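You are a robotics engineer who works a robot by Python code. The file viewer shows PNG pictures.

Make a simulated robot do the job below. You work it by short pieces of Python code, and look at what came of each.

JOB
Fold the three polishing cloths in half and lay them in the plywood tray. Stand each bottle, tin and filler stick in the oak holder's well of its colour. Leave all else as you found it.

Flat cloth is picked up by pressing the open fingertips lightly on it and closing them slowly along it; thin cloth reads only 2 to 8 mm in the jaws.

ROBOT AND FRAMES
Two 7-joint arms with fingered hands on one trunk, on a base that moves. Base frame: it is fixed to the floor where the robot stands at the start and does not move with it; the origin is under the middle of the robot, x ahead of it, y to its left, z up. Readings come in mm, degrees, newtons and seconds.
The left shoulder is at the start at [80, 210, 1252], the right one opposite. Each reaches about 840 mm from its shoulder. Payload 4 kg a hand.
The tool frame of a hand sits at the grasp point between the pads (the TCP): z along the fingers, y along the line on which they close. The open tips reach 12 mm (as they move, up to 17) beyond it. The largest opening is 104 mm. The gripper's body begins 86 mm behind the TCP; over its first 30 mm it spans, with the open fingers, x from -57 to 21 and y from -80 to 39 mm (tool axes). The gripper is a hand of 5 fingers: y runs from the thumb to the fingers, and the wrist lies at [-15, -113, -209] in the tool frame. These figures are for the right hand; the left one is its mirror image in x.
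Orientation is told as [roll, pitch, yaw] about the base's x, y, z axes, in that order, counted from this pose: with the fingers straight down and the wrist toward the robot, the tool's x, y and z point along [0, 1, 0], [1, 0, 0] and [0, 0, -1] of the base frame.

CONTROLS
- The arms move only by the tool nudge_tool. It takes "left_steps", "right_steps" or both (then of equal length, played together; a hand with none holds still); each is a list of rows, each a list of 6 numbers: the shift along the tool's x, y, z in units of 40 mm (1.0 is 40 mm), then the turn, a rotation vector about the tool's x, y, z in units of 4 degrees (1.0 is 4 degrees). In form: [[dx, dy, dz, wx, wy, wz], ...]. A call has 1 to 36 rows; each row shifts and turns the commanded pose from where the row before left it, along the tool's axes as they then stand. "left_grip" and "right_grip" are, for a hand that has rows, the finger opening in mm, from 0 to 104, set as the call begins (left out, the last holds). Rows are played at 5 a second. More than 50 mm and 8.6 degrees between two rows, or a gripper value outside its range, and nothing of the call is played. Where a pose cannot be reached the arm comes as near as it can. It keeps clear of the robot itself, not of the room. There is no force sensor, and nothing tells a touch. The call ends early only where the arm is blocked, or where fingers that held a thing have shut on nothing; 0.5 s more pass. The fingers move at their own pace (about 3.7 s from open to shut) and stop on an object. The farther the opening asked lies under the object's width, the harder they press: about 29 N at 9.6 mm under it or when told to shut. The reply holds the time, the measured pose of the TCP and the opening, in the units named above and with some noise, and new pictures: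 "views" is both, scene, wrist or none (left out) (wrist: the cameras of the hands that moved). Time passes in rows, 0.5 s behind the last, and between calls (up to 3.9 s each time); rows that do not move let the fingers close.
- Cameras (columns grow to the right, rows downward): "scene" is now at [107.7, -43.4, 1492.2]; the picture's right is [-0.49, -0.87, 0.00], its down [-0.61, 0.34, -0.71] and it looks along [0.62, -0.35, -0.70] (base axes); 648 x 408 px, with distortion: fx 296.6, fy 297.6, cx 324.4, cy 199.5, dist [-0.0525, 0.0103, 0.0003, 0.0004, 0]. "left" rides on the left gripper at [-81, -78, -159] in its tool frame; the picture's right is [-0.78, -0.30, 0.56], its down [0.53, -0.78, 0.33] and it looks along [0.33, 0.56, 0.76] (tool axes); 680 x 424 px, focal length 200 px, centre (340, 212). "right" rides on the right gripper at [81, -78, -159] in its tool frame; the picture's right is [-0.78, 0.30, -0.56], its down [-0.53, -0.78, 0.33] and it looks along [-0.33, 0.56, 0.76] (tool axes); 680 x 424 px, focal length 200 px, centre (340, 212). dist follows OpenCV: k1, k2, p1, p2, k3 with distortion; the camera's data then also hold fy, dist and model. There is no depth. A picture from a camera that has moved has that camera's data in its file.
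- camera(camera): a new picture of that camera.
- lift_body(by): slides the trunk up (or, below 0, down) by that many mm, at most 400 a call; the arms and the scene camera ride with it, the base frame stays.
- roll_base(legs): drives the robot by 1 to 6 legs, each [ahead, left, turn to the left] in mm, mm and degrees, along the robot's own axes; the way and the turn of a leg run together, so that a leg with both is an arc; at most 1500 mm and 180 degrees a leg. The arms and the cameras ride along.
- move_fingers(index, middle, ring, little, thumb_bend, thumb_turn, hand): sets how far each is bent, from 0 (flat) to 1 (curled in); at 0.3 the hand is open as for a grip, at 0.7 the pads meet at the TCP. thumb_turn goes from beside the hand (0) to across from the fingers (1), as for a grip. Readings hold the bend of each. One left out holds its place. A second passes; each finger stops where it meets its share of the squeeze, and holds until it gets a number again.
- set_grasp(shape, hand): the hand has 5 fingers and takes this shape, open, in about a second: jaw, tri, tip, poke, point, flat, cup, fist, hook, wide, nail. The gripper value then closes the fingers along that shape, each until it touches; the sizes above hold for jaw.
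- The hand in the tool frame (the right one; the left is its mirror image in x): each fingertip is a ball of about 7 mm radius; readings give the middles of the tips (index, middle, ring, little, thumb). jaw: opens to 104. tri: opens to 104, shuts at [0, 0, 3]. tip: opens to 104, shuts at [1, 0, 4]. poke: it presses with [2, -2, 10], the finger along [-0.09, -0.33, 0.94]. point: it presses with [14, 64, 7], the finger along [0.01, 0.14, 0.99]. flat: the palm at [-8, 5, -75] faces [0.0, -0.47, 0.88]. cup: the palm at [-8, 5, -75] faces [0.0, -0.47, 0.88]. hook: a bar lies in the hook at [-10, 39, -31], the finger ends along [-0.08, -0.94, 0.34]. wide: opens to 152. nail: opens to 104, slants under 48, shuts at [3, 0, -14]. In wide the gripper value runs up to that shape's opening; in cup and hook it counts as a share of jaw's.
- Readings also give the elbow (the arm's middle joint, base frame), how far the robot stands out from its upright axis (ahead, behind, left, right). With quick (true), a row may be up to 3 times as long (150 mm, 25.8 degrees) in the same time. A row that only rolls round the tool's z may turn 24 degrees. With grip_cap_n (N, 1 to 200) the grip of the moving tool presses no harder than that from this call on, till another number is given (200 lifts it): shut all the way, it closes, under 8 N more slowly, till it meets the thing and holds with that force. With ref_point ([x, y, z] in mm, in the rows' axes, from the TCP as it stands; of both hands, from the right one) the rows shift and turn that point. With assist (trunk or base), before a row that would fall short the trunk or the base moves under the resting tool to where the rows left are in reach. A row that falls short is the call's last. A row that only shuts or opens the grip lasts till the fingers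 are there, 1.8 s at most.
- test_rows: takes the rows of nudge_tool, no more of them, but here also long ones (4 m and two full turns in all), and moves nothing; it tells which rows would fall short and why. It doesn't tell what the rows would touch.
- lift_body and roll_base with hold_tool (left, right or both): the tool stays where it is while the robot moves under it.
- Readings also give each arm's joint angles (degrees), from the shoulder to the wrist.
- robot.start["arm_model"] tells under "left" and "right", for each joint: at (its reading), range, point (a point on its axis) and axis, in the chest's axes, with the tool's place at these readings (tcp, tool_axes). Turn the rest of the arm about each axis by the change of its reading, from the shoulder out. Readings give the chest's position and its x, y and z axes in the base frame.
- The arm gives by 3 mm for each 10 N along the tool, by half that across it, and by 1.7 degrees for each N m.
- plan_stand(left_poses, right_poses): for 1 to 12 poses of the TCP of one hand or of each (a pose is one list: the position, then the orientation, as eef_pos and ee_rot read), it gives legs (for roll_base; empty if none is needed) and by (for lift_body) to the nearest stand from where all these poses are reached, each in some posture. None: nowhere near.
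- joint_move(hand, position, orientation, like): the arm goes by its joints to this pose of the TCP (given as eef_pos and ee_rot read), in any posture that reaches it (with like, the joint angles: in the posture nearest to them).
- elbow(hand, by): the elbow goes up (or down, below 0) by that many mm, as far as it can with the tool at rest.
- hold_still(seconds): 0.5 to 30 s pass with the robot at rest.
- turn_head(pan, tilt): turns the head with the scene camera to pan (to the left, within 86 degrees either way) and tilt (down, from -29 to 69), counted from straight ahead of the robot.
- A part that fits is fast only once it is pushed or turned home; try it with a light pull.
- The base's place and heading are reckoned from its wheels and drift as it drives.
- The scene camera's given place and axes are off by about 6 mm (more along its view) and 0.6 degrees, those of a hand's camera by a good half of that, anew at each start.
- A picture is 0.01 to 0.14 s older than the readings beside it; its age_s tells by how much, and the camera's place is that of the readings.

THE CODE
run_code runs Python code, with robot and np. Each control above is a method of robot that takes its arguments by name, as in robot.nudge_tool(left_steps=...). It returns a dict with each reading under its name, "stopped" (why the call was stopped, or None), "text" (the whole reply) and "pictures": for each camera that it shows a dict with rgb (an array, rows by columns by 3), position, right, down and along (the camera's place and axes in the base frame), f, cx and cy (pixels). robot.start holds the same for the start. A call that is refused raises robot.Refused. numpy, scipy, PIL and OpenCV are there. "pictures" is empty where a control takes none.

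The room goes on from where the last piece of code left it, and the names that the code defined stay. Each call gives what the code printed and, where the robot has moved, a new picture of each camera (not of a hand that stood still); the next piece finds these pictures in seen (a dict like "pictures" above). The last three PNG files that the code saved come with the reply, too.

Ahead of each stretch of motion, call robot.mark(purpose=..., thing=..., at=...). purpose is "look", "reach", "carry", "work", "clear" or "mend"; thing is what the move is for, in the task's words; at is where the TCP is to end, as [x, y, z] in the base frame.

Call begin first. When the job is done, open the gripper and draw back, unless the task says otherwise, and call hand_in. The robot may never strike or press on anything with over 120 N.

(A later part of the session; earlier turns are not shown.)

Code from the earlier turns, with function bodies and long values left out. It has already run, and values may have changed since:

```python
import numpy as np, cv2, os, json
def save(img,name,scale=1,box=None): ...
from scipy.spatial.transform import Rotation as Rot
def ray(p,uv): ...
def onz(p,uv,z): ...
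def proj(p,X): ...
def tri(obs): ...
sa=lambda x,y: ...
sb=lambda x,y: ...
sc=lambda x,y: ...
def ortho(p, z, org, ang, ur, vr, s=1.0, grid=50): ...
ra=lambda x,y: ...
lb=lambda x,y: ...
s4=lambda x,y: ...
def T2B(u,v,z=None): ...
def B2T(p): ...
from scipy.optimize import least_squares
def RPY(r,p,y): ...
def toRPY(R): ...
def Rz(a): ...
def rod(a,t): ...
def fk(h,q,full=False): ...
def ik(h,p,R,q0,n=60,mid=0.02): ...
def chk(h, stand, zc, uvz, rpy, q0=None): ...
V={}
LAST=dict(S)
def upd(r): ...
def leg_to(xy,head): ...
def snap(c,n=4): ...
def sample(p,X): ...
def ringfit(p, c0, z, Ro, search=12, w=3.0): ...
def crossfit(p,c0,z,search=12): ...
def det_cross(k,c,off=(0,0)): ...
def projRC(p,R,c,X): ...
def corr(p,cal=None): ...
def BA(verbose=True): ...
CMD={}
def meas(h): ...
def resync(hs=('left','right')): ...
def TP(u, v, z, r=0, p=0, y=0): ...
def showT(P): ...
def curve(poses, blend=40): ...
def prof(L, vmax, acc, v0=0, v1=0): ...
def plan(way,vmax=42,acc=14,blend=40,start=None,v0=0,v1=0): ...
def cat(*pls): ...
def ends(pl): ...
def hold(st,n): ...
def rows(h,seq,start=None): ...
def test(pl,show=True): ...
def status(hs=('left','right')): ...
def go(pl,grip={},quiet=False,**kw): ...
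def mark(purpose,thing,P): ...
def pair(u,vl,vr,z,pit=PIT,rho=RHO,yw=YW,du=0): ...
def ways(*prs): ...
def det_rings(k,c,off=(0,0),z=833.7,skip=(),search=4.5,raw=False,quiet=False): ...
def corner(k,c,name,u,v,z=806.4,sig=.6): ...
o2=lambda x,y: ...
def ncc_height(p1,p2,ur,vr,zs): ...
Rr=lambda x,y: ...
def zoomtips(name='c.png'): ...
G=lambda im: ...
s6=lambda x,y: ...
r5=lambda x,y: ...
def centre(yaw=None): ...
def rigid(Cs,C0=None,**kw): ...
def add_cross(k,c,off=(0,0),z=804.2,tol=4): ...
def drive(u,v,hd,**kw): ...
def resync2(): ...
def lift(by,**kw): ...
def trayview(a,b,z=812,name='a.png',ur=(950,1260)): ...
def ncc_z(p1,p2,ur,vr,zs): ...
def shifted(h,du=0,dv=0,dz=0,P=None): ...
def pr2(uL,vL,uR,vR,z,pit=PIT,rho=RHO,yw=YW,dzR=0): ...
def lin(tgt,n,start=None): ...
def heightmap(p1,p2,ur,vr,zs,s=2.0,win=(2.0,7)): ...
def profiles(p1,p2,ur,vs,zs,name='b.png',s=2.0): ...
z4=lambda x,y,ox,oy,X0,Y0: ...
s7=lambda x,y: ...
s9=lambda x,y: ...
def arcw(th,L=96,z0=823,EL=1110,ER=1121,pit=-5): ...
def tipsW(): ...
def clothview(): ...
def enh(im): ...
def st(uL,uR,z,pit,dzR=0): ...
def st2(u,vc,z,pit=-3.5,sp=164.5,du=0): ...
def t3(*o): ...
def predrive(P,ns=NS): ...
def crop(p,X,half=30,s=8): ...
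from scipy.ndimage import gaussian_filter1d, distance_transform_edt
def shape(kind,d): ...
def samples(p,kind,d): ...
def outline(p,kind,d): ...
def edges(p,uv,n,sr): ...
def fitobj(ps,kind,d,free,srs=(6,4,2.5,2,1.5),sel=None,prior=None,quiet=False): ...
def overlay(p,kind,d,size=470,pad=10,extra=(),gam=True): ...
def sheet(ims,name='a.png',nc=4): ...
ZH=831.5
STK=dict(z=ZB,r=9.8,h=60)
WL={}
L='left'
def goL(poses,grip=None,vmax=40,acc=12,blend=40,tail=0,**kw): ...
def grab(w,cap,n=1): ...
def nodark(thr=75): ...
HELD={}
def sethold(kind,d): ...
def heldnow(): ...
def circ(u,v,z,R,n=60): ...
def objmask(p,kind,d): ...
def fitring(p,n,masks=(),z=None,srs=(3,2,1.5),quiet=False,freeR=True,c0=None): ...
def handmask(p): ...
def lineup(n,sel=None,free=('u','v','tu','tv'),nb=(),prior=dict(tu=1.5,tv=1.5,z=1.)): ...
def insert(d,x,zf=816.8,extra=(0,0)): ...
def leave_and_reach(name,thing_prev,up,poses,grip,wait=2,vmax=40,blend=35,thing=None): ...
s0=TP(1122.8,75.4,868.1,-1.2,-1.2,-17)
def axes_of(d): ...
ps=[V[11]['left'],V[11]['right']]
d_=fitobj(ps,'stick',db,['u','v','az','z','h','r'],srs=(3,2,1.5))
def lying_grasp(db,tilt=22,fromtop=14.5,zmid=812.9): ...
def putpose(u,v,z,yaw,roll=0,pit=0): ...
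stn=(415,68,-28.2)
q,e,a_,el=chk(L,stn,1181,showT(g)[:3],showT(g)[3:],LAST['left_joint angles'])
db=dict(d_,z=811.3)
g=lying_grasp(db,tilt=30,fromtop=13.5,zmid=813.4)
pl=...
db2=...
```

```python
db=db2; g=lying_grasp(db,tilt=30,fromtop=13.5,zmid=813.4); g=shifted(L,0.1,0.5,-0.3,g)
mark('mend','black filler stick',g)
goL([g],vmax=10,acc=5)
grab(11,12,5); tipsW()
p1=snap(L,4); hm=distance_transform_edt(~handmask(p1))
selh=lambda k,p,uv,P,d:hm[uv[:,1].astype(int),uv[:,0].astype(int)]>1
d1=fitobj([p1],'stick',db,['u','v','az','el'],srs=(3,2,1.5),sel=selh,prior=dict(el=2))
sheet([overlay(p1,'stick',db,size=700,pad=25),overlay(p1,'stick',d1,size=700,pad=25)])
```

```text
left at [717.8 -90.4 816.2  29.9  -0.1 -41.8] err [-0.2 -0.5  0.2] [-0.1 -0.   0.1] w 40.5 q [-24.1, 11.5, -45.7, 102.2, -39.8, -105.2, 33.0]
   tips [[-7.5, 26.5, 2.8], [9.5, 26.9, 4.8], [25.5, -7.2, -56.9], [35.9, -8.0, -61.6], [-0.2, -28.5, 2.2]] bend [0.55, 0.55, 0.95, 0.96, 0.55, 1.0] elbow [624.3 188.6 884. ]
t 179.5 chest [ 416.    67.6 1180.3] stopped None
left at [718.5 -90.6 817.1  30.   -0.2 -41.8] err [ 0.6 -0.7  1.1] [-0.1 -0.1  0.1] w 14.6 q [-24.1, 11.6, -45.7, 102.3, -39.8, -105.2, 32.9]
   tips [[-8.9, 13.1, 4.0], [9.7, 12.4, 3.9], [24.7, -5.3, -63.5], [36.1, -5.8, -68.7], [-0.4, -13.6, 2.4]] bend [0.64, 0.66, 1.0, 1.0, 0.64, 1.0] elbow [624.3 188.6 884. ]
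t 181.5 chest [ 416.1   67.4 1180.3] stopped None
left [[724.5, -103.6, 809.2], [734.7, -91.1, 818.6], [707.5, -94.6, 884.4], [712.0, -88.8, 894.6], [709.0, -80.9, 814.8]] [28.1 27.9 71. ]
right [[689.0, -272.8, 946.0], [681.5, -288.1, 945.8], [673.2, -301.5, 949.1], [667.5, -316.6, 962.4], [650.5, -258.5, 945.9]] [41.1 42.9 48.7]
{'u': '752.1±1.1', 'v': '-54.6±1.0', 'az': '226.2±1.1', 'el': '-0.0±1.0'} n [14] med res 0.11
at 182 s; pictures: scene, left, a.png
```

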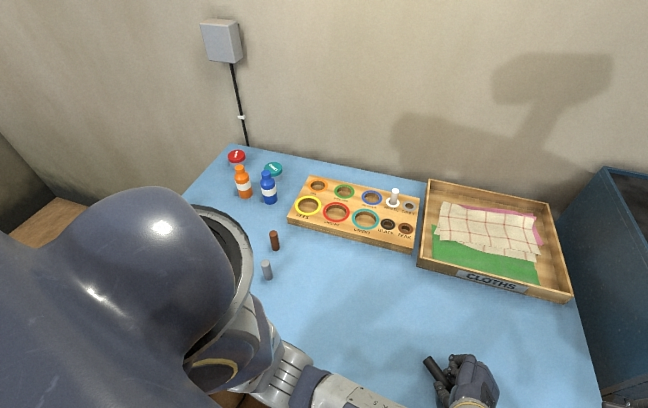

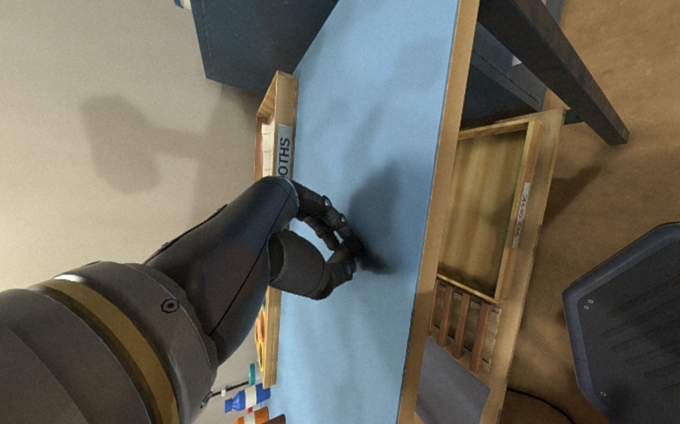

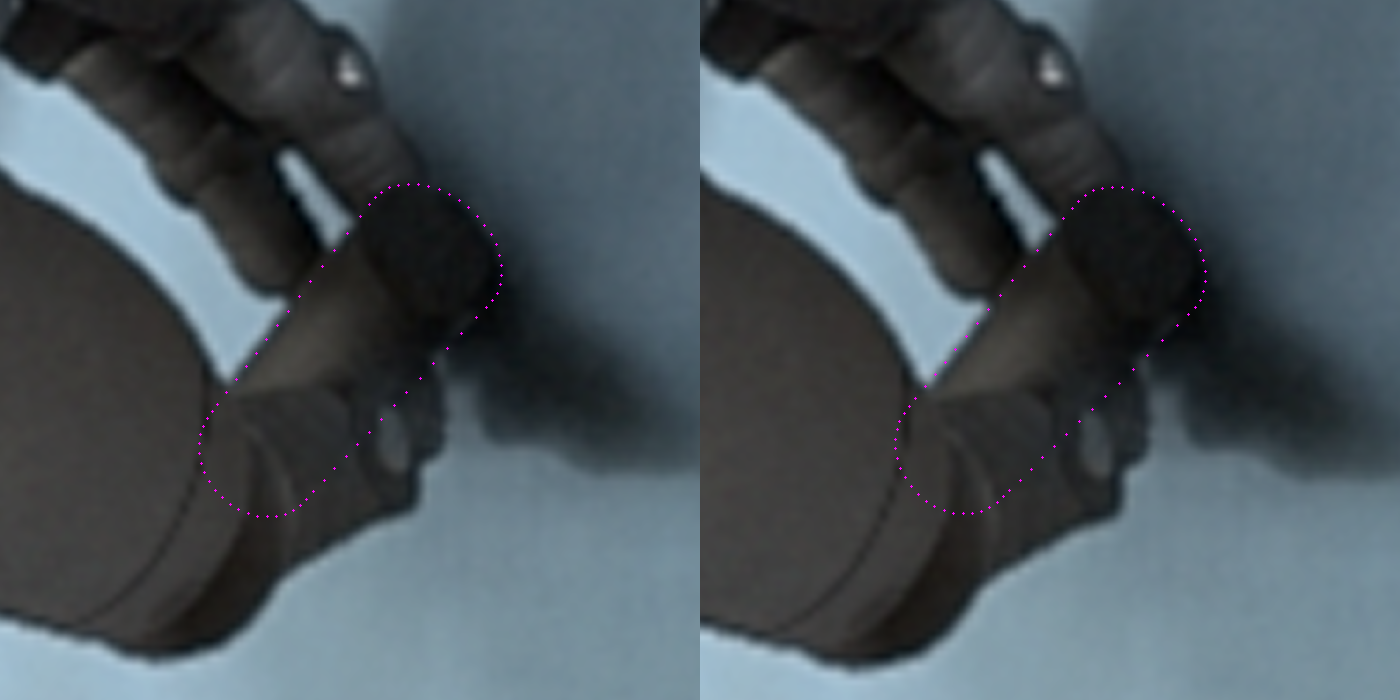

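```python
ps=snap('scene',5)
def selk(k,p,uv,P,d):
    if k==0: return hm[uv[:,1].astype(int),uv[:,0].astype(int)]>1
    return (P-T2B(d['u'],d['v'],d['z']))@axes_of(d)[2]<30
d1=fitobj([p1,ps],'stick',db,['u','v','az','el'],srs=(3,2,1.5),sel=selk,prior=dict(el=2))
sethold('stick',d1); HELD['d']=dict(STK,h=61)
for n,dd in dict(black=(1.3,-.8),brown=(1.2,-.7),grey=(1.8,-.5),white=(1.4,-.6)).items(): WL[n][0]+=dd[0]; WL[n][1]+=dd[1]
w=WL['black']; YB=36
hov=putpose(w[0],w[1],ZH+12,YB,-60)
pl=plan({L:[shifted(L,8,6,75),putpose(w[0]-25,w[1]+2,ZH+55,YB,-60),hov]},vmax=34,acc=6,blend=[45,35])
for P in pl[L][::2]: print(showT(P),B2T(P[0]+P[1]@[15,-113,-209]))
if test(pl):
    mark('carry','black filler stick',putpose(w[0],w[1],ZH-15,YB,-60))
    go(pl); tipsW()
    pa,ps=snap(L,5),snap('scene',6); dp=heldnow()
    sheet([overlay(p,'stick',dp,size=900,pad=15,extra=[circ(w[0],w[1],ZH,w[2]),circ(w[0],w[1],ZH,11.2)]) for p in(pa,ps)])
```

```text
{'u': '749.7±0.4', 'v': '-55.4±0.4', 'az': '226.3±0.8', 'el': '1.9±0.5'} n [16, 36] med res 0.15
in hand C [37.8 -0.2 28.5] ax [-48.6  -1.8]
[718.4 -89.5 820.1  30.    0.  -41.9] [ 573.1  -82.1 1008.6]
[721.  -87.5 845.   30.    0.  -41.9] [ 575.8  -80.1 1033.5]
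[735.3 -78.6 887.9  27.4  -1.9 -39.8] [ 590.4  -66.  1076.4]
[765.9 -61.1 896.9  19.1  -7.2 -32.6] [ 620.9  -32.8 1083.5]
[796.6 -43.6 901.4   9.9 -11.4 -24.5] [ 649.6   -0.1 1083.5]
[827.2 -26.2 905.9   0.1 -14.1 -15.6] [ 676.5   31.3 1081. ]
[857.9  -8.7 910.4 -10.2 -15.4  -6.4] [ 701.9   60.8 1076.3]
[888.5   8.7 915.  -20.5 -15.    3. ] [ 725.8   87.7 1069.8]
[919.2  26.2 919.5 -30.6 -13.   12.1] [ 748.7  111.8 1061.9]
[949.8  43.6 924.  -40.2  -9.5  20.6] [ 770.8  132.7 1053.3]
[980.5  61.1 928.6 -49.   -4.8  28.3] [ 792.6  150.3 1044.4]
[1009.7   76.4  929.2  -56.3    0.3   34.5] [ 813.9  162.9 1033.5]
[1033.1   79.3  902.7  -58.1    1.8   36. ] [ 835.2  164.7 1003.9]
[1040.1   78.8  890.7  -58.1    1.8   36. ] [842.2 164.1 991.9]
27 rows: every row is in reach
left at [1040.4   79.1  890.8  -58.1    1.6   36. ] err [0.3 0.3 0.1] [ 0.2 -0.2 -0. ] w 15.0 q [20.3, 0.4, -3.5, 107.7, 2.0, -44.1, 68.7]
   tips [[-10.0, 14.4, 4.0], [8.5, 11.3, 3.2], [25.5, -3.4, -66.0], [37.0, -5.5, -71.0], [0.3, -14.0, 1.9]] bend [0.64, 0.66, 1.0, 1.0, 0.64, 1.0] elbow [566.8 219.6 880. ]
t 187.6 chest [ 416.6   68.1 1180.3] stopped None
left [[1057.3, 80.6, 896.8], [1048.3, 87.0, 881.6], [997.1, 133.5, 904.1], [989.2, 140.5, 897.1], [1029.9, 69.6, 889.9]] [30.3 26.6 73.2]
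right [[689.3, -272.2, 946.1], [681.8, -287.5, 945.9], [673.4, -300.9, 949.2], [667.8, -316.0, 962.6], [650.8, -257.9, 946.0]] [41.1 42.9 48.7]
at 188 s; pictures: scene, left, a.png
```

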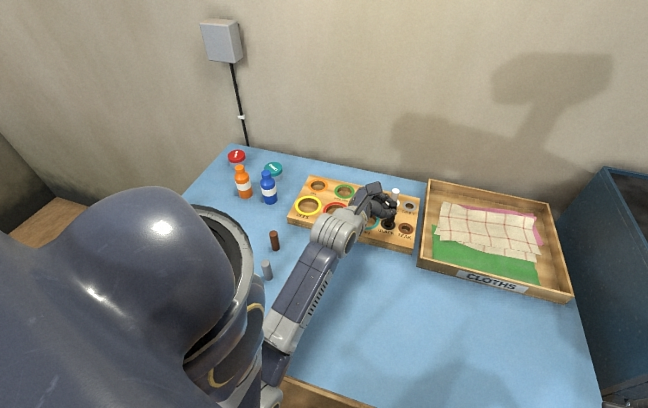

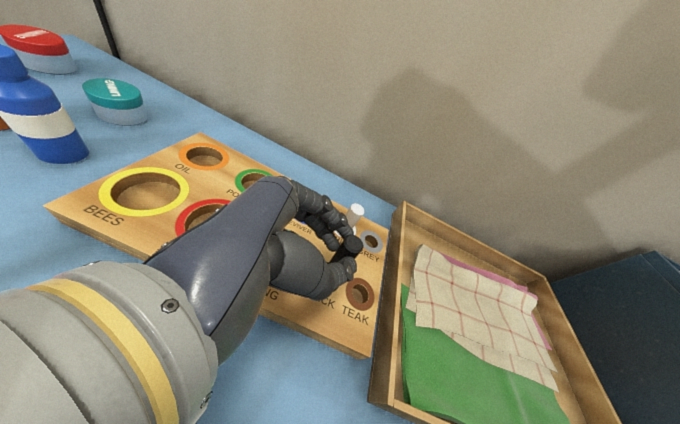

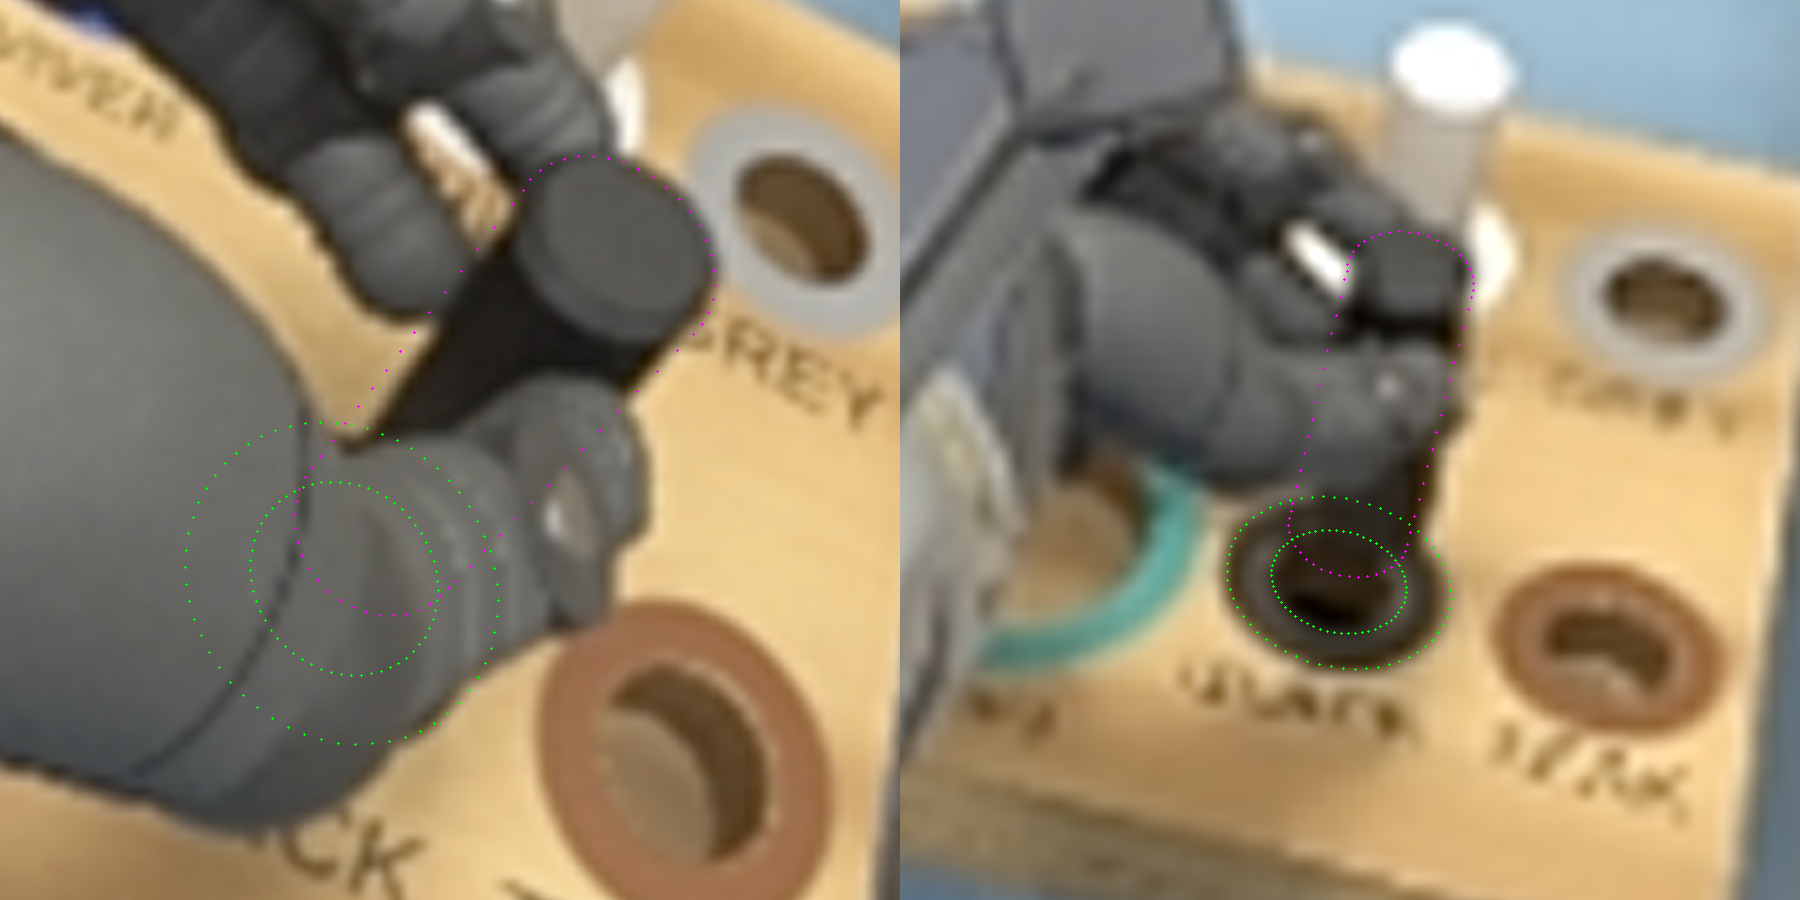

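```python
def campic(P,h):
    s=1 if h=='right' else -1; p_,R_=P; ref=V[10][h]
    return dict(ref,position=p_+R_@[81*s,-78,-159],right=R_@np.array([-.78,.30*s,-.56*s]),down=R_@np.array([-.53*s,-.78,.33]),along=R_@np.array([-.33*s,.56,.76]))
for tp in[(990,-140,895,0,0,20),(1010,-130,890,0,0,30),(1020,-130,890,8,0,25)]:
    P=TP(*tp); c=campic(P,'right'); print(tp,B2T(c['position']),proj(c,[T2B(1041,74,831.5),T2B(1041,74,900)]).round(0).tolist(),chk('right',stn,1181,tp[:3],tp[3:],LAST['right_joint angles']))
P=TP(1010,-135,895,0,0,25)
pl=plan({'right':[P]},vmax=36,acc=9)
if test(pl):
    mark('look','black filler stick',P); go(pl)
    pa,pb,ps=snap(L,5),snap('right',6),snap('scene',6); dp=heldnow()
    sheet([overlay(p,'stick',dp,size=900,pad=15,extra=[circ(w[0],w[1],ZH,w[2]),circ(w[0],w[1],ZH,11.2)]) for p in(pa,pb)])
```

```text
(990, -140, 895, 0, 0, 20) [ 889.   -90.6 1054. ] [[223.0, 102.0], [230.0, 49.0]] (array([ -3.1,  61. , -47.6,  56. ,  45.6, -65.8,  -6.7]), np.float64(0.0), np.float64(0.0), array([ 610.4, -274.7, 1024.4]))
(1010, -130, 890, 0, 0, 30) [ 902.   -98.9 1049. ] [[244.0, 109.0], [257.0, 60.0]] (array([ -7.8,  65.3, -45.4,  43.4,  54.7, -63.3, -23.2]), np.float64(0.0), np.float64(0.0), array([ 629.9, -259.5, 1043.6]))
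(1020, -130, 890, 8, 0, 25) [ 924.8 -110.3 1058.7] [[227.0, 129.0], [226.0, 79.0]] (array([-10.3,  67.7, -40.4,  34.4,  58.3, -63.2, -22.9]), np.float64(0.0), np.float64(0.0), array([ 639.6, -248.8, 1053.7]))
14 rows: every row is in reach
right at [1010.7 -133.7  894.6    0.     0.2   24.7] err [ 0.7  1.3 -0.4] [-0.1  0.2 -0.3] w 27.5 q [-8.3, 63.1, -40.9, 47.8, 46.2, -65.6, -16.1]
   tips [[6.0, 20.1, 3.5], [-11.0, 21.2, 3.6], [-26.8, 20.6, 0.2], [-42.6, 23.2, -13.2], [-0.7, -20.4, 3.4]] bend [0.6, 0.6, 0.6, 0.6, 0.59, 1.0] elbow [ 627.5 -254.8 1031. ]
t 191.0 chest [ 417.9   68.2 1180.6] stopped None
at 191 s; pictures: scene, right, a.png
```

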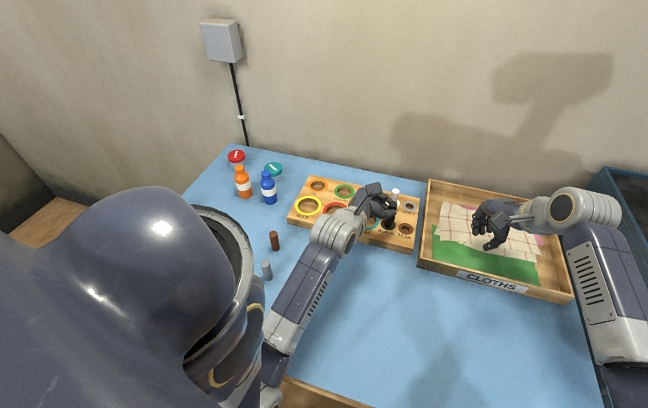

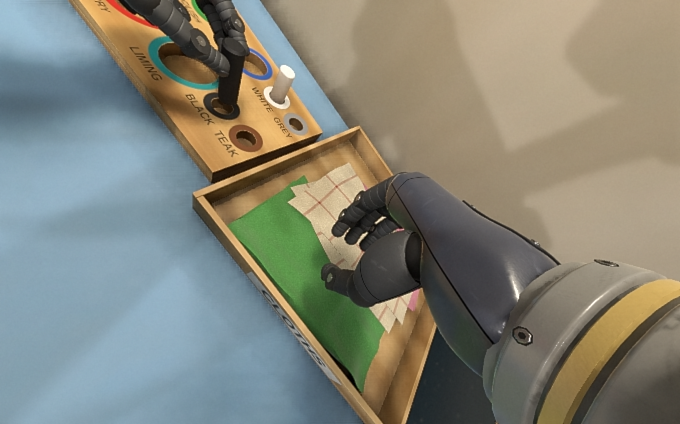

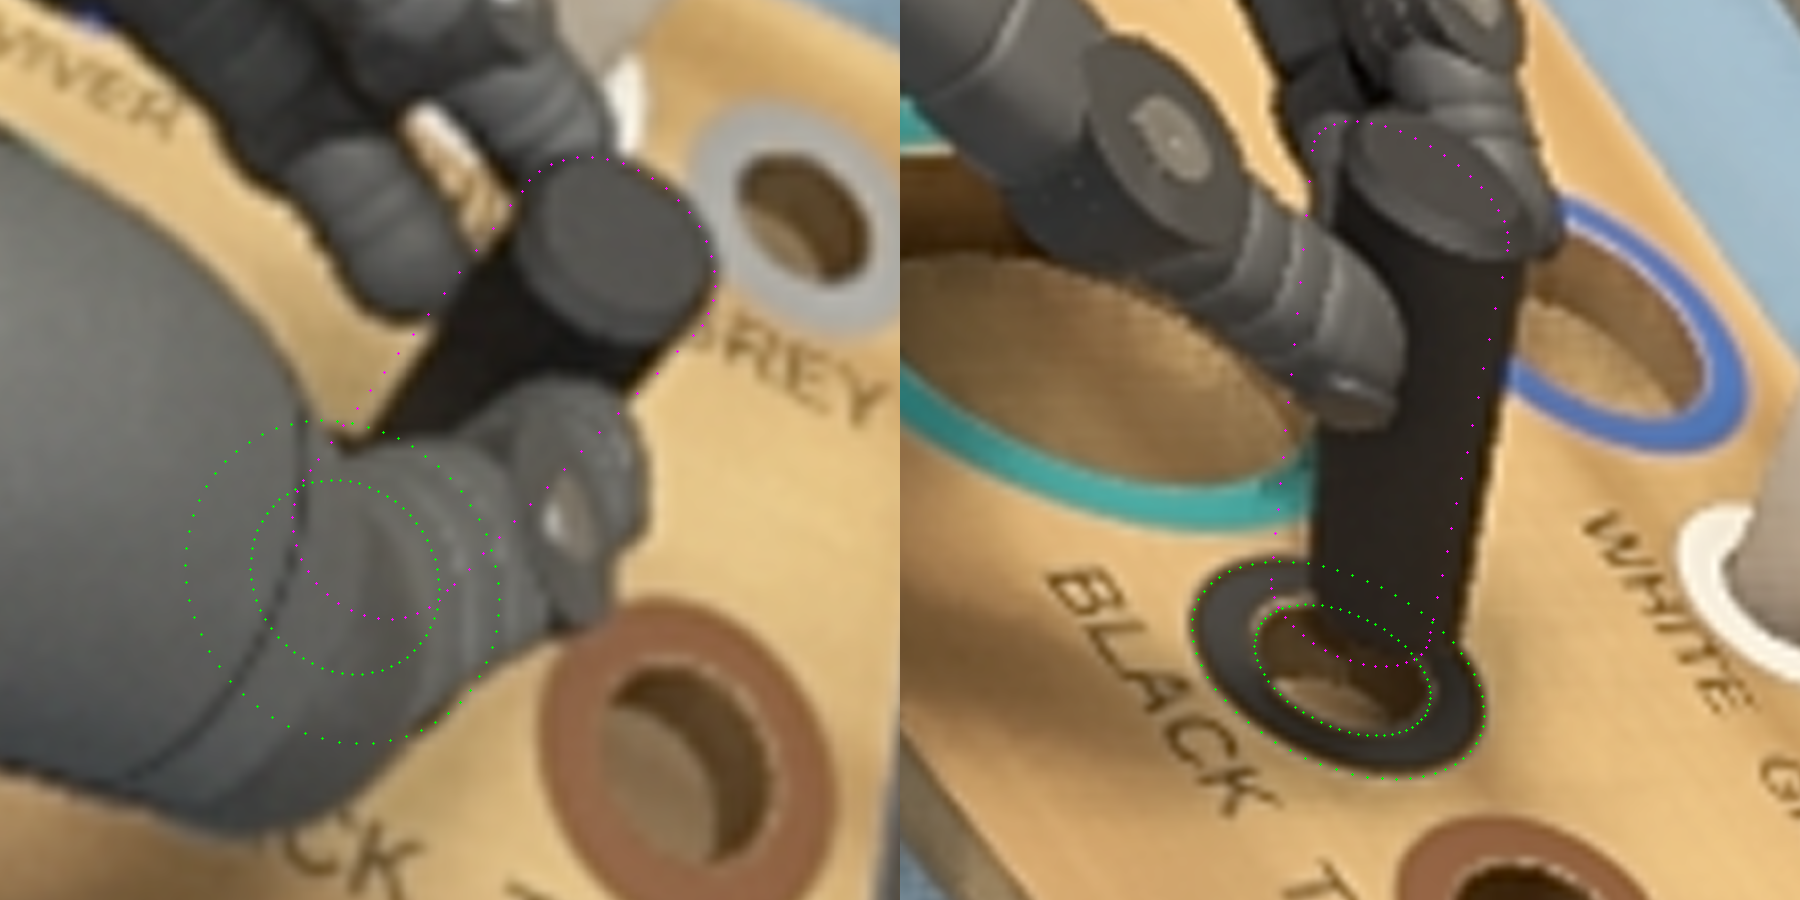

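```python
from scipy.ndimage import maximum_filter
def tie(p,names,masks=()):
    ds=[]
    for n in names:
        x=fitring(p,n,masks)
        if x is not None: ds.append(x[:2]-WL[n][:2])
    m=np.median(ds,0); q=dict(p); q['position']=np.array(p['position'])-T2B(m[0],m[1],0); print('tie',m); return q
hmA=handmask(pa)
qa=tie(pa,['brown'],[hmA]); [fitring(pa,n,[hmA]) for n in('grey','yellow')]
qb=tie(pb,['brown','black'],[objmask(corr(pb),'stick',dict(dp,u=dp['u']+3,v=dp['v']-2,r=12))]); [fitring(pb,n) for n in('grey','white','teal')]
def selbright(thr=95):
    def sel(k,p,uv,P,d):
        g=maximum_filter(p['rgb'].astype(float).mean(2),5); return g[np.clip(uv[:,1].round().astype(int),0,g.shape[0]-1),np.clip(uv[:,0].round().astype(int),0,g.shape[1]-1)]>thr
    return sel
def selb(k,p,uv,P,d):
    s=selbright()(k,p,uv,P,d); hgt=(P-T2B(d['u'],d['v'],d['z']))@axes_of(d)[2]
    if k==0: return s&(uv[:,1]<260)&(hgt>12)
    return (s&(hgt<50)&(hgt>5))|((hgt<1)&(uv[:,1]>100))
d0=dict(dp,u=dp['u']+3,v=dp['v']-2.5,tu=-1,tv=2)
d2=fitobj([qa,qb],'stick',d0,['u','v','z','tu','tv'],srs=(2.5,2,1.5,1.2),sel=selb,prior=dict(z=3))
print('pred',{k:round(float(dp[k]),1) for k in('u','v','z','tu','tv')},'well',WL['black'])
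sheet([overlay(p,'stick',d2,size=900,pad=10,extra=[circ(w[0],w[1],ZH,w[2]),circ(w[0],w[1],ZH,11.2)]) for p in(qa,qb)])
```

```text
ring brown [1039.5   29.8] d [-2.   1.3  0.2] n 60 res 0.05
tie [-2.   1.3]
ring grey [1122.1   30.8] d [-2.5  1.5  0.4] n 59 res 0.08
ring yellow [1037.  293.] d [-1.5 -1.1  0.3] n 57 res 0.09
ring brown [1042.    29.1] d [0.4 0.7 0.4] n 60 res 0.04
ring black [1041.6   75.1] d [0.4 0.8 0.3] n 41 res 0.04
tie [0.4 0.7]
ring grey [1125.   30.] d [0.4 0.7 0.5] n 60 res 0.05
ring white [1124.6   75.9] d [0.5 0.7 0.6] n 53 res 0.11
ring teal [1041.   134.1] d [1.7 0.1 0.2] n 49 res 0.06
{'u': '1045.1±0.4', 'v': '73.2±0.6', 'z': '844.3±0.5', 'tu': '-1.8±0.5', 'tv': '0.4±0.7'} n [29, 31] med res 0.15
pred {'u': 1041.2, 'v': 74.7, 'z': 843.2, 'tu': -0.1, 'tv': -0.1} well [np.float64(1041.135467879749), np.float64(74.30149451728454), 18.6111]
at 191 s; pictures: a.png
```

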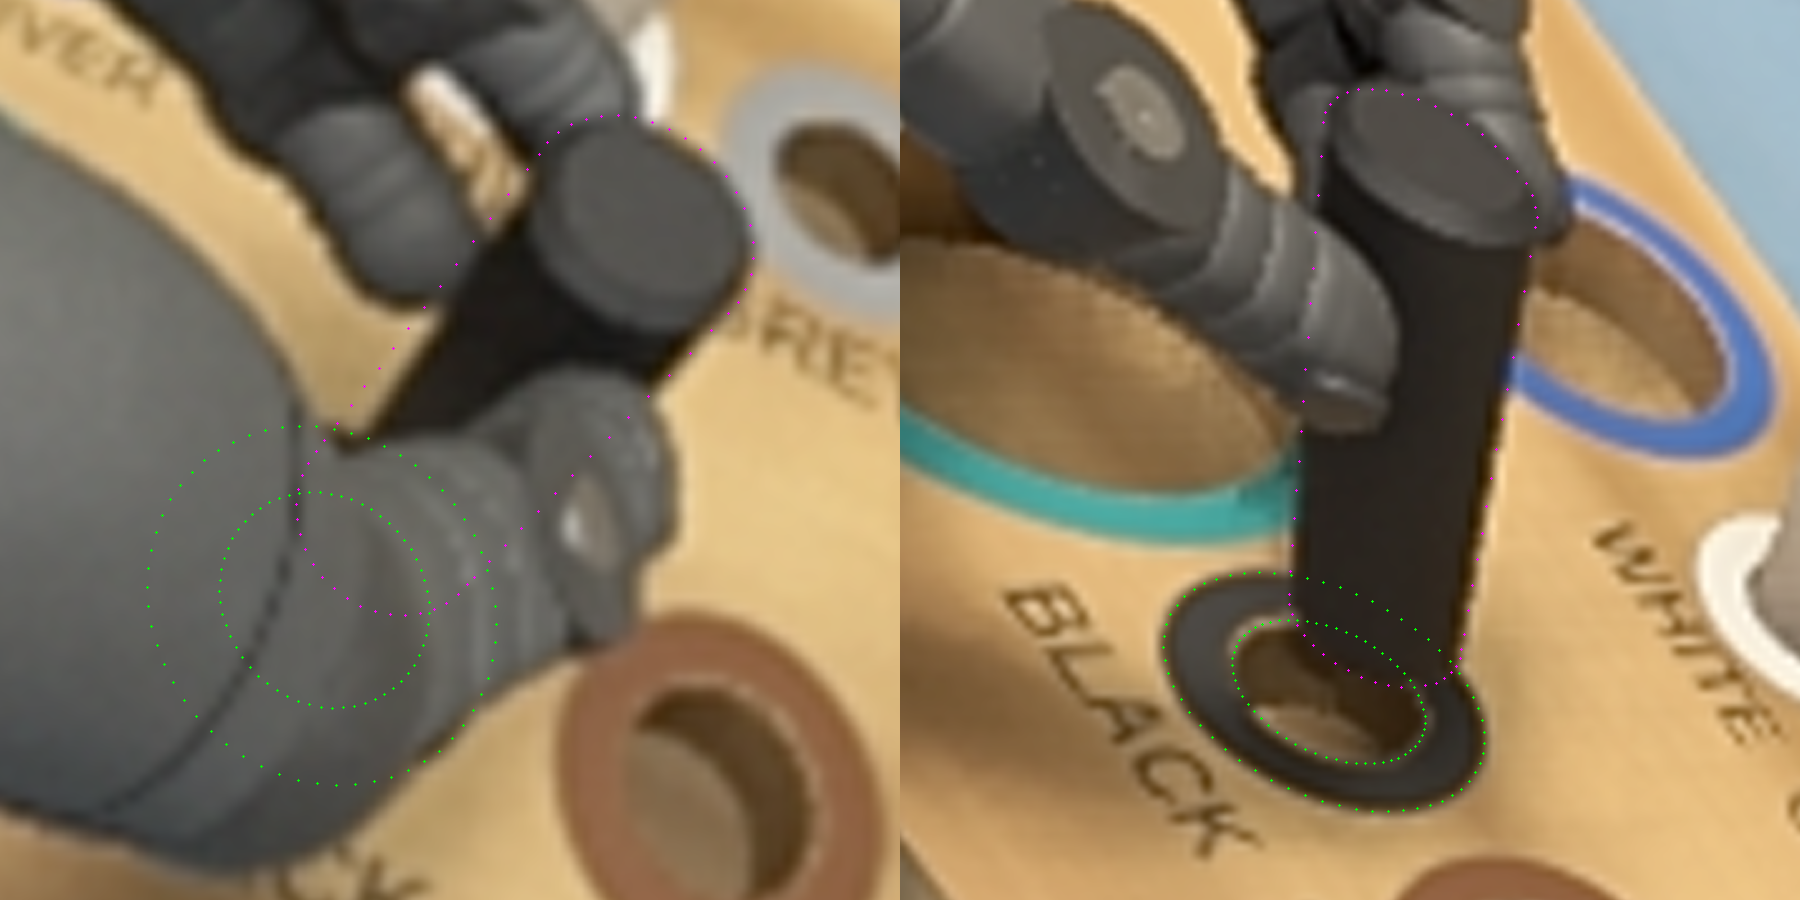

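```python
def tie(p,names,masks=(),zs=2.,wts=None):
    pc=corr(p); ob=[]
    for n in names:
        x=fitring(p,n,masks,quiet=True)
        if x is not None: ob.append((n,proj(pc,T2B(x[0],x[1],ZH))[0]))
    def f(t):
        return np.r_[np.concatenate([(proj(pc,T2B(*WL[n][:2],ZH)+T2B(*t))[0]-uv)*(wts or {}).get(n,1) for n,uv in ob]),t[2]/zs*.3]
    r=least_squares(f,[0,0,0]); q=dict(p); q['position']=np.array(p['position'])-T2B(*r.x); print('tie',r.x.round(1),r.fun.round(1)); return q
qa=tie(pa,['brown','grey','yellow'],[hmA],wts=dict(yellow=.5))
qb=tie(pb,['brown','black','grey','white'],[objmask(corr(pb),'stick',dict(d2,r=11))])
d0=dict(d2,u=1042.5,v=69.5,z=845,tu=0,tv=4)
d2=fitobj([qa,qb],'stick',d0,['u','v','z','tu','tv'],srs=(3,2,1.5,1.2),sel=selb,prior=dict(z=3))
sheet([overlay(p,'stick',d2,size=900,pad=10,extra=[circ(w[0],w[1],ZH,w[2]),circ(w[0],w[1],ZH,11.2)]) for p in(qa,qb)])
```

```text
tie [-0.8  0.6 -2. ] [ 0.  -0.2  0.1  0.1 -0.2  0.1 -0.3]
tie [0.4 0.6 0.1] [-0. -0.  0.  0.  0. -0. -0. -0.  0.]
{'u': '1041.9±0.6', 'v': '69.6±0.6', 'z': '844.6±0.5', 'tu': '1.9±0.7', 'tv': '4.3±0.7'} n [31, 24] med res 0.16
at 191 s; pictures: a.png
```

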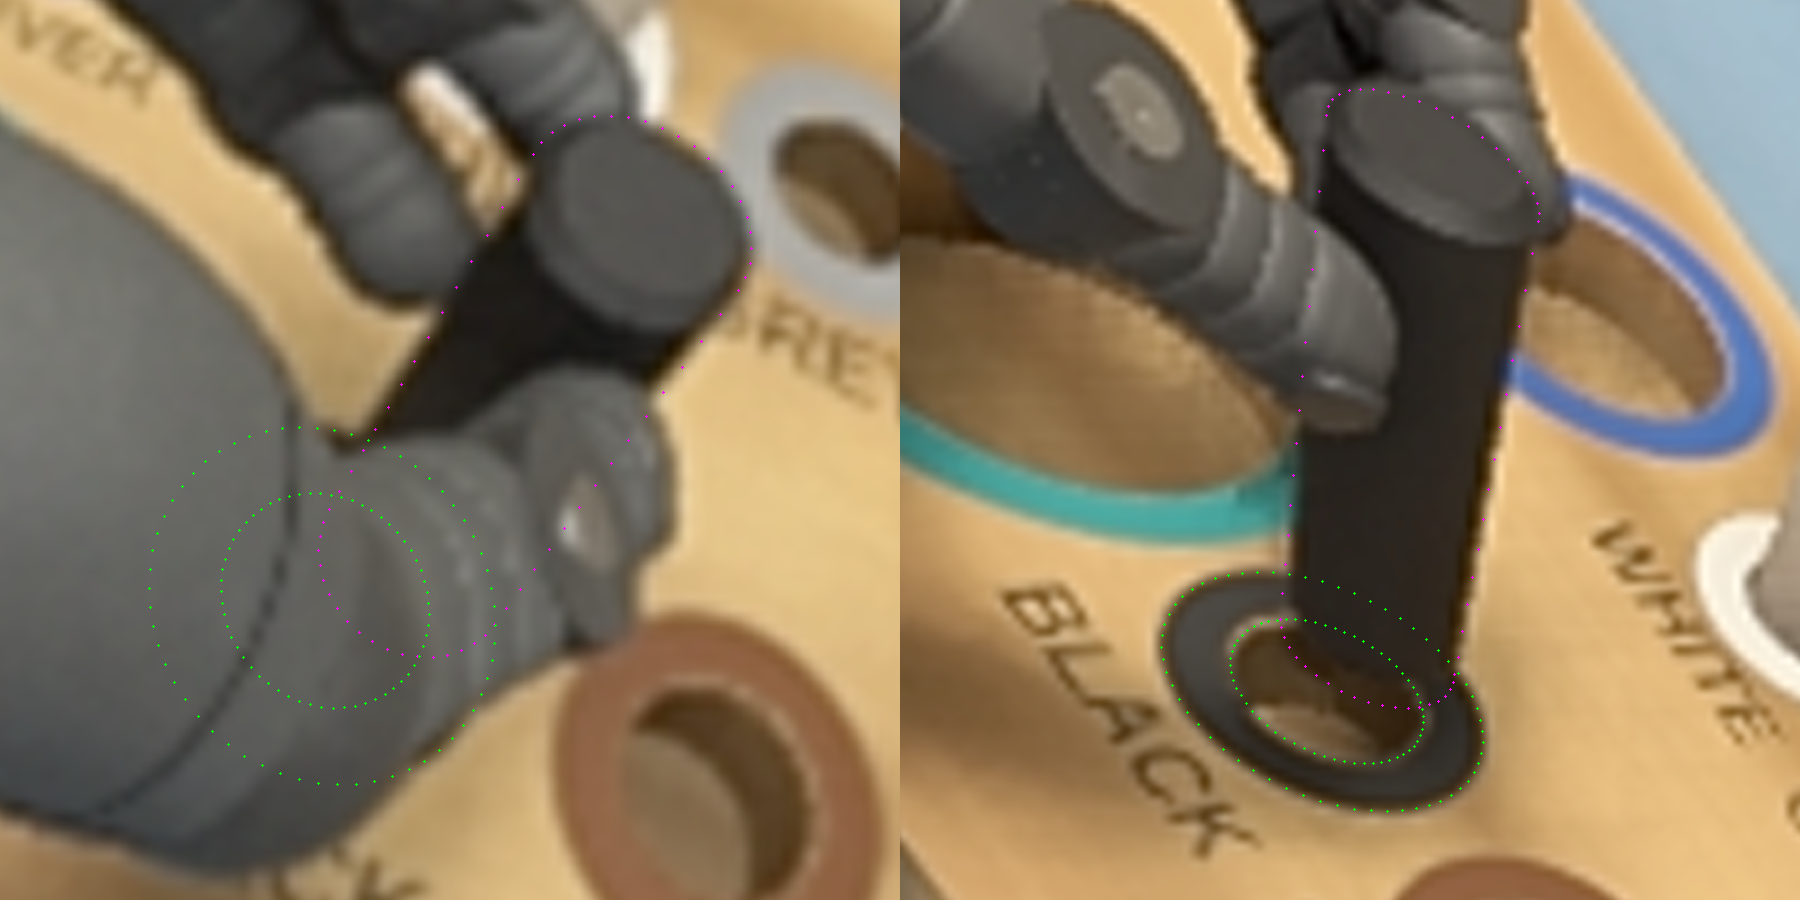

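```python
d2=fitobj([qa,qb],'stick',d2,['u','v','z','tu','tv','r'],srs=(2,1.5,1.2),sel=selb,prior=dict(z=3))
sethold('stick',d2); HELD['d']['r']=d2['r']
def straighten(u,v,z):
    # from the present pose: least turn that makes the held axis upright, lower end to (u,v,z); keeps the standing error
    p_,R_=meas(L); a=R_@HELD['ax']; w_=np.cross(a,[0,0,1.]); Q=Rot.from_rotvec(w_/max(np.linalg.norm(w_),1e-9)*np.arcsin(np.linalg.norm(w_))).as_matrix()
    return T2B(u,v,z)-Q@R_@HELD['C']+(CMD[L][0]-p_),Q@CMD[L][1]
P=straighten(w[0],w[1],ZH+3); print(showT(P))
mark('carry','black filler stick',shifted(L,0,0,-18,P))
go(lin({L:P},4)); tipsW()
pa,pb=snap(L,5),snap('right',6); dp=heldnow(); hmA=handmask(pa)
qa=tie(pa,['brown','grey','yellow'],[hmA],wts=dict(yellow=.5))
qb=tie(pb,['brown','black','grey','white'],[objmask(corr(pb),'stick',dict(dp,r=11))])
def selb(k,p,uv,P,d):
    s=selbright()(k,p,uv,P,d); hgt=(P-T2B(d['u'],d['v'],d['z']))@axes_of(d)[2]
    if k==0: return s&(uv[:,1]<260)&(hgt>12)
    return (s&(hgt<52)&(hgt>5))
d3=fitobj([qa,qb],'stick',dp,['u','v','z','tu','tv'],srs=(2,1.5,1.2),sel=selb,prior=dict(z=1))
print('pred',{k:round(float(dp[k]),1) for k in('u','v','z','tu','tv')},'well',WL['black'])
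sheet([overlay(p,'stick',d3,size=900,pad=10,extra=[circ(w[0],w[1],ZH,w[2]),circ(w[0],w[1],ZH,11.2)]) for p in(qa,qb)])
save((255*(pb['rgb']/255.)**.45).astype(np.uint8),'b.png',16,(200,75,250,125))
```

```text
{'u': '1042.0±0.5', 'v': '70.0±0.6', 'z': '844.4±0.4', 'tu': '1.7±0.6', 'tv': '3.9±0.7', 'r': '10.0±0.1'} n [30, 25] med res 0.15
in hand C [34.6 -2.4 31.6] ax [-47.4   2. ]
[1037.8   79.9  881.2  -56.    -1.8   36. ]
left at [1038.    80.   881.   -56.1   -1.9   36. ] err [ 0.2  0.1 -0.2] [-0.1 -0.1 -0. ] w 14.6 q [19.5, -1.4, -4.2, 107.3, -2.4, -41.0, 68.9]
   tips [[-8.1, 15.0, 3.4], [8.3, 12.3, 3.2], [25.5, -3.4, -66.0], [37.0, -5.5, -71.0], [-1.4, -15.5, 2.0]] bend [0.64, 0.67, 1.0, 1.0, 0.64, 1.0] elbow [557.6 221.4 881. ]
t 192.2 chest [ 417.9   68.3 1180.6] stopped None
left [[1054.3, 82.8, 886.3], [1047.0, 89.0, 872.7], [994.2, 133.5, 896.5], [986.5, 141.0, 889.7], [1026.9, 68.9, 880.5]] [31.3 29.5 74.1]
right [[1025.8, -120.5, 891.1], [1033.9, -135.5, 891.0], [1040.0, -150.1, 894.4], [1049.0, -163.3, 907.8], [991.8, -143.5, 891.4]] [41.1 42.9 48.7]
tie [-1.   0.6 -1.9] [ 0.  -0.1  0.1  0.1 -0.1  0.1 -0.3]
tie [ 0.3  0.7 -0. ] [-0. -0. -0.  0.  0. -0. -0.  0. -0.]
{'u': '1042.0±0.8', 'v': '71.6±0.7', 'z': '834.9±0.5', 'tu': '-0.9±1.1', 'tv': '2.8±0.8'} n [34, 15] med res 0.14
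pred {'u': 1041.3, 'v': 73.9, 'z': 834.6, 'tu': -0.0, 'tv': 0.2} well [np.float64(1041.135467879749), np.float64(74.30149451728454), 18.6111]
at 192 s; pictures: scene, left, a.png, b.png
```

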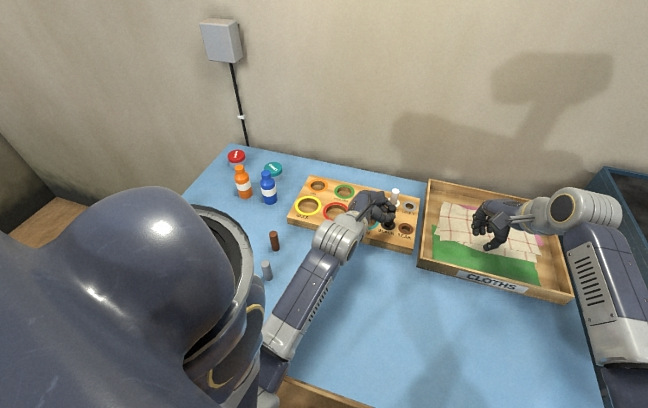

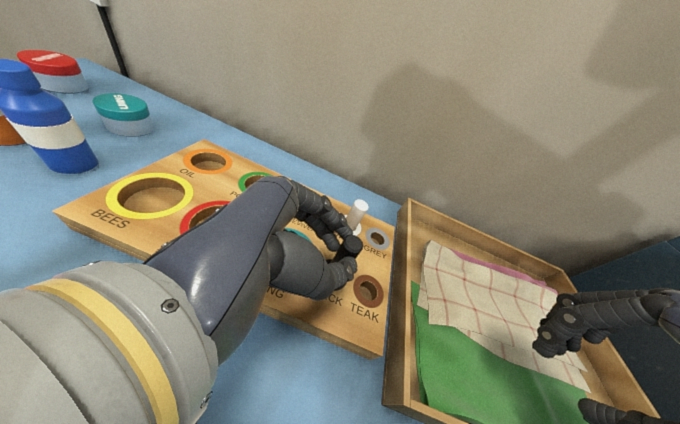

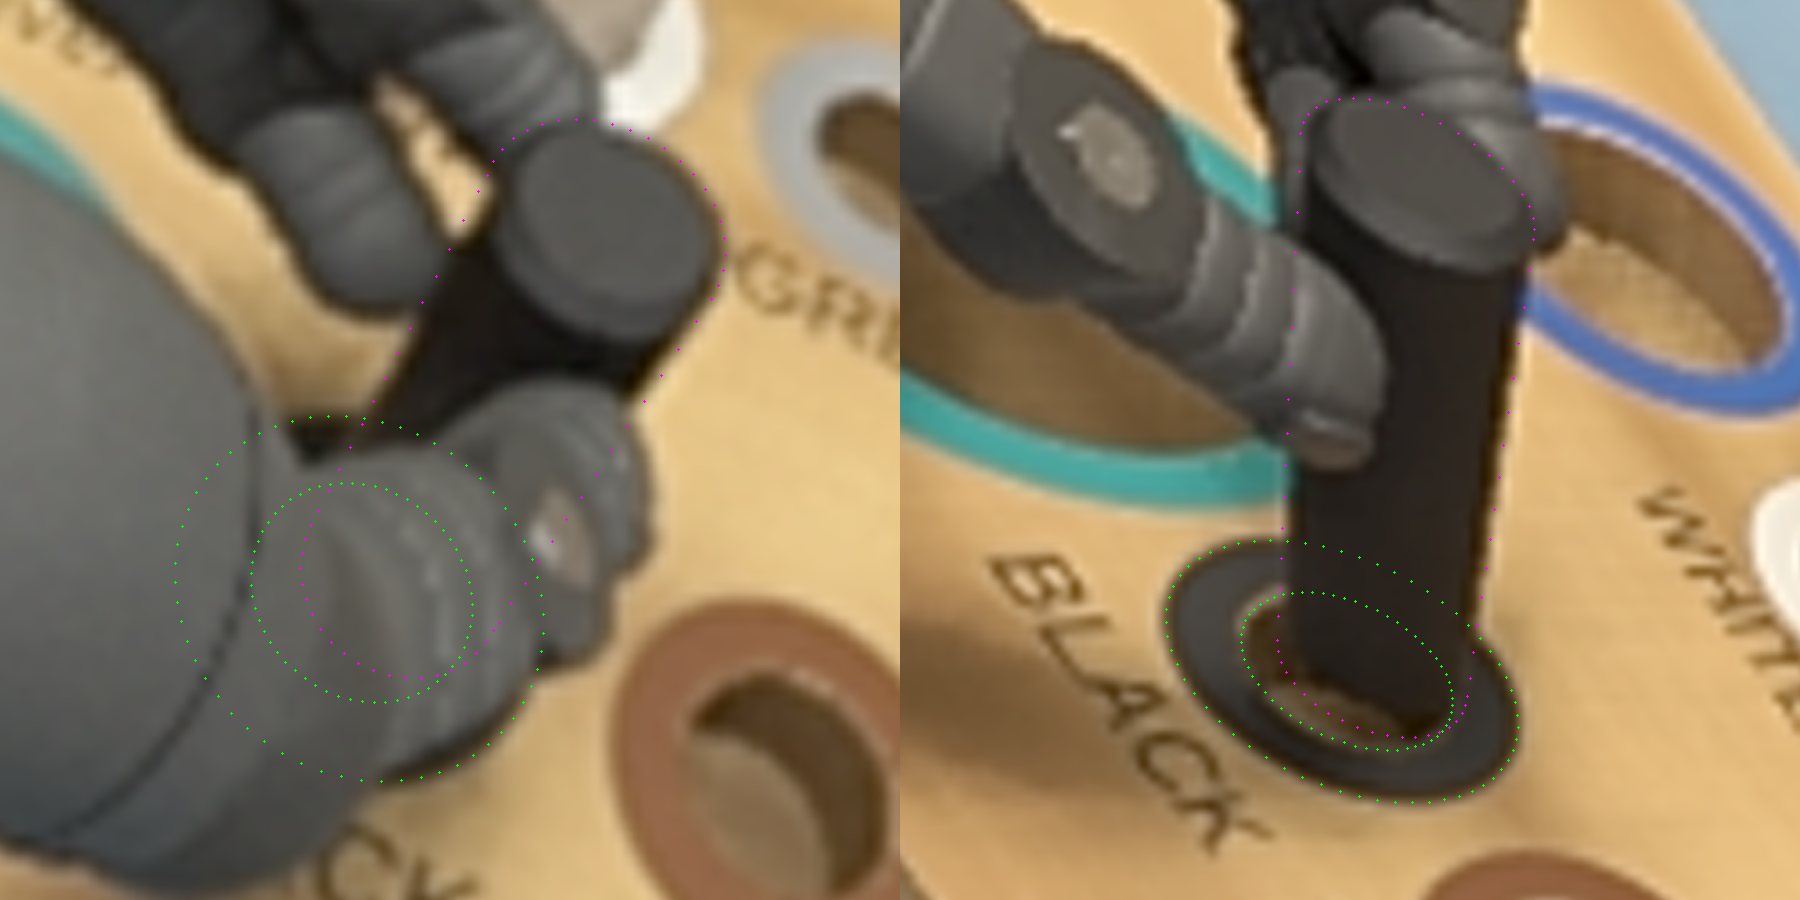

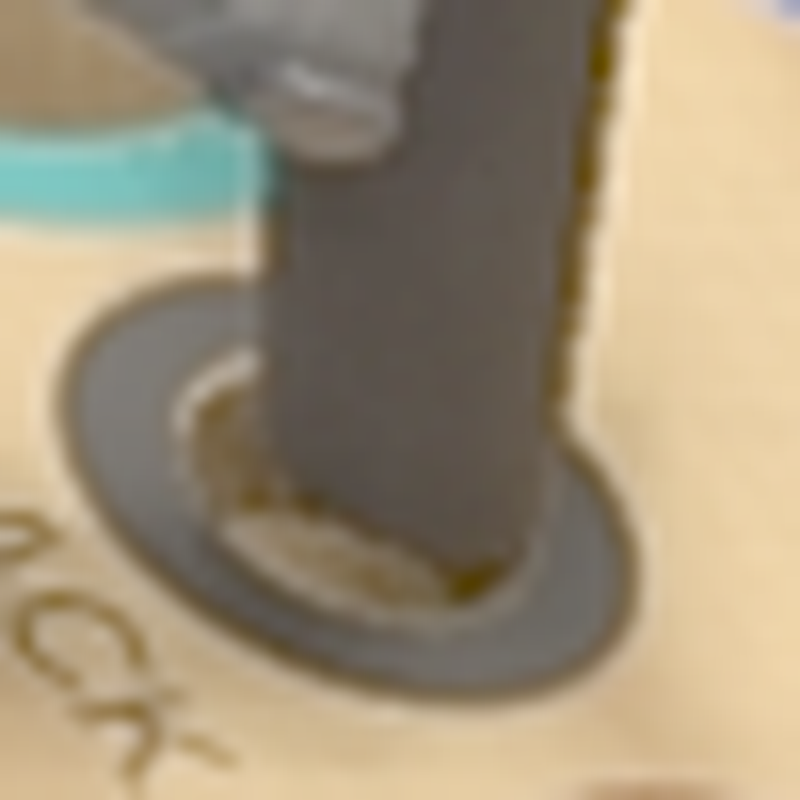

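```python
sethold('stick',d3)
P=straighten(w[0],w[1]+.3,ZH+2); e0=meas(L)[0]-CMD[L][0]
P2=shifted(L,0,0,-7,P)
go(cat(lin({L:P},2),lin({L:P2},3,{L:P}))); print('change of error',B2T(meas(L)[0]-CMD[L][0]-e0))
pa,pb=snap(L,5),snap('right',6); dp=heldnow(); hmA=handmask(pa)
qa=tie(pa,['brown','grey','yellow'],[hmA],wts=dict(yellow=.5))
qb=tie(pb,['brown','black','grey','white'],[objmask(corr(pb),'stick',dict(dp,r=11))])
d4=fitobj([qa,qb],'stick',dp,['u','v','z','tu','tv'],srs=(2,1.5,1.2),sel=selb,prior=dict(z=2))
print('pred',{k:round(float(dp[k]),1) for k in('u','v','z','tu','tv')},'well',WL['black'])
sheet([overlay(p,'stick',d4,size=900,pad=10,extra=[circ(w[0],w[1],ZH,w[2]),circ(w[0],w[1],ZH,11.2)]) for p in(qa,qb)])
save((255*(pb['rgb']/255.)**.45).astype(np.uint8),'b.png',16,(200,75,250,125))
```

```text
in hand C [33.1 -3.2 33.3] ax [-45.9   2.8]
left at [1038.    81.3  872.6  -53.4   -2.6   35.9] err [ 0.4  0.6 -0.7] [-0.3 -0.  -0. ] w 14.6 q [19.2, -1.0, -4.5, 106.6, -4.8, -42.3, 68.9]
   tips [[-8.1, 15.0, 3.4], [8.3, 12.3, 3.2], [25.5, -3.4, -66.0], [37.0, -5.5, -71.0], [-1.4, -15.5, 2.0]] bend [0.64, 0.67, 1.0, 1.0, 0.64, 1.0] elbow [560.4 221.5 881. ]
t 193.5 chest [ 417.9   68.3 1180.6] stopped None
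change of error [ 0.2  0.5 -0.4]
tie [-0.9  0.4 -2. ] [ 0.  -0.1  0.1  0.1 -0.1  0.1 -0.3]
tie [0.3 0.7 0. ] [-0.  -0.  -0.   0.1  0.  -0.1 -0.   0.   0. ]
{'u': '1043.2±1.2', 'v': '76.6±1.6', 'z': '826.2±0.5', 'tu': '-2.0±1.4', 'tv': '-1.1±1.7'} n [24, 14] med res 0.16
pred {'u': 1041.2, 'v': 75.0, 'z': 826.1, 'tu': 0.1, 'tv': 0.2} well [np.float64(1041.135467879749), np.float64(74.30149451728454), 18.6111]
at 194 s; pictures: scene, left, a.png, b.png
```

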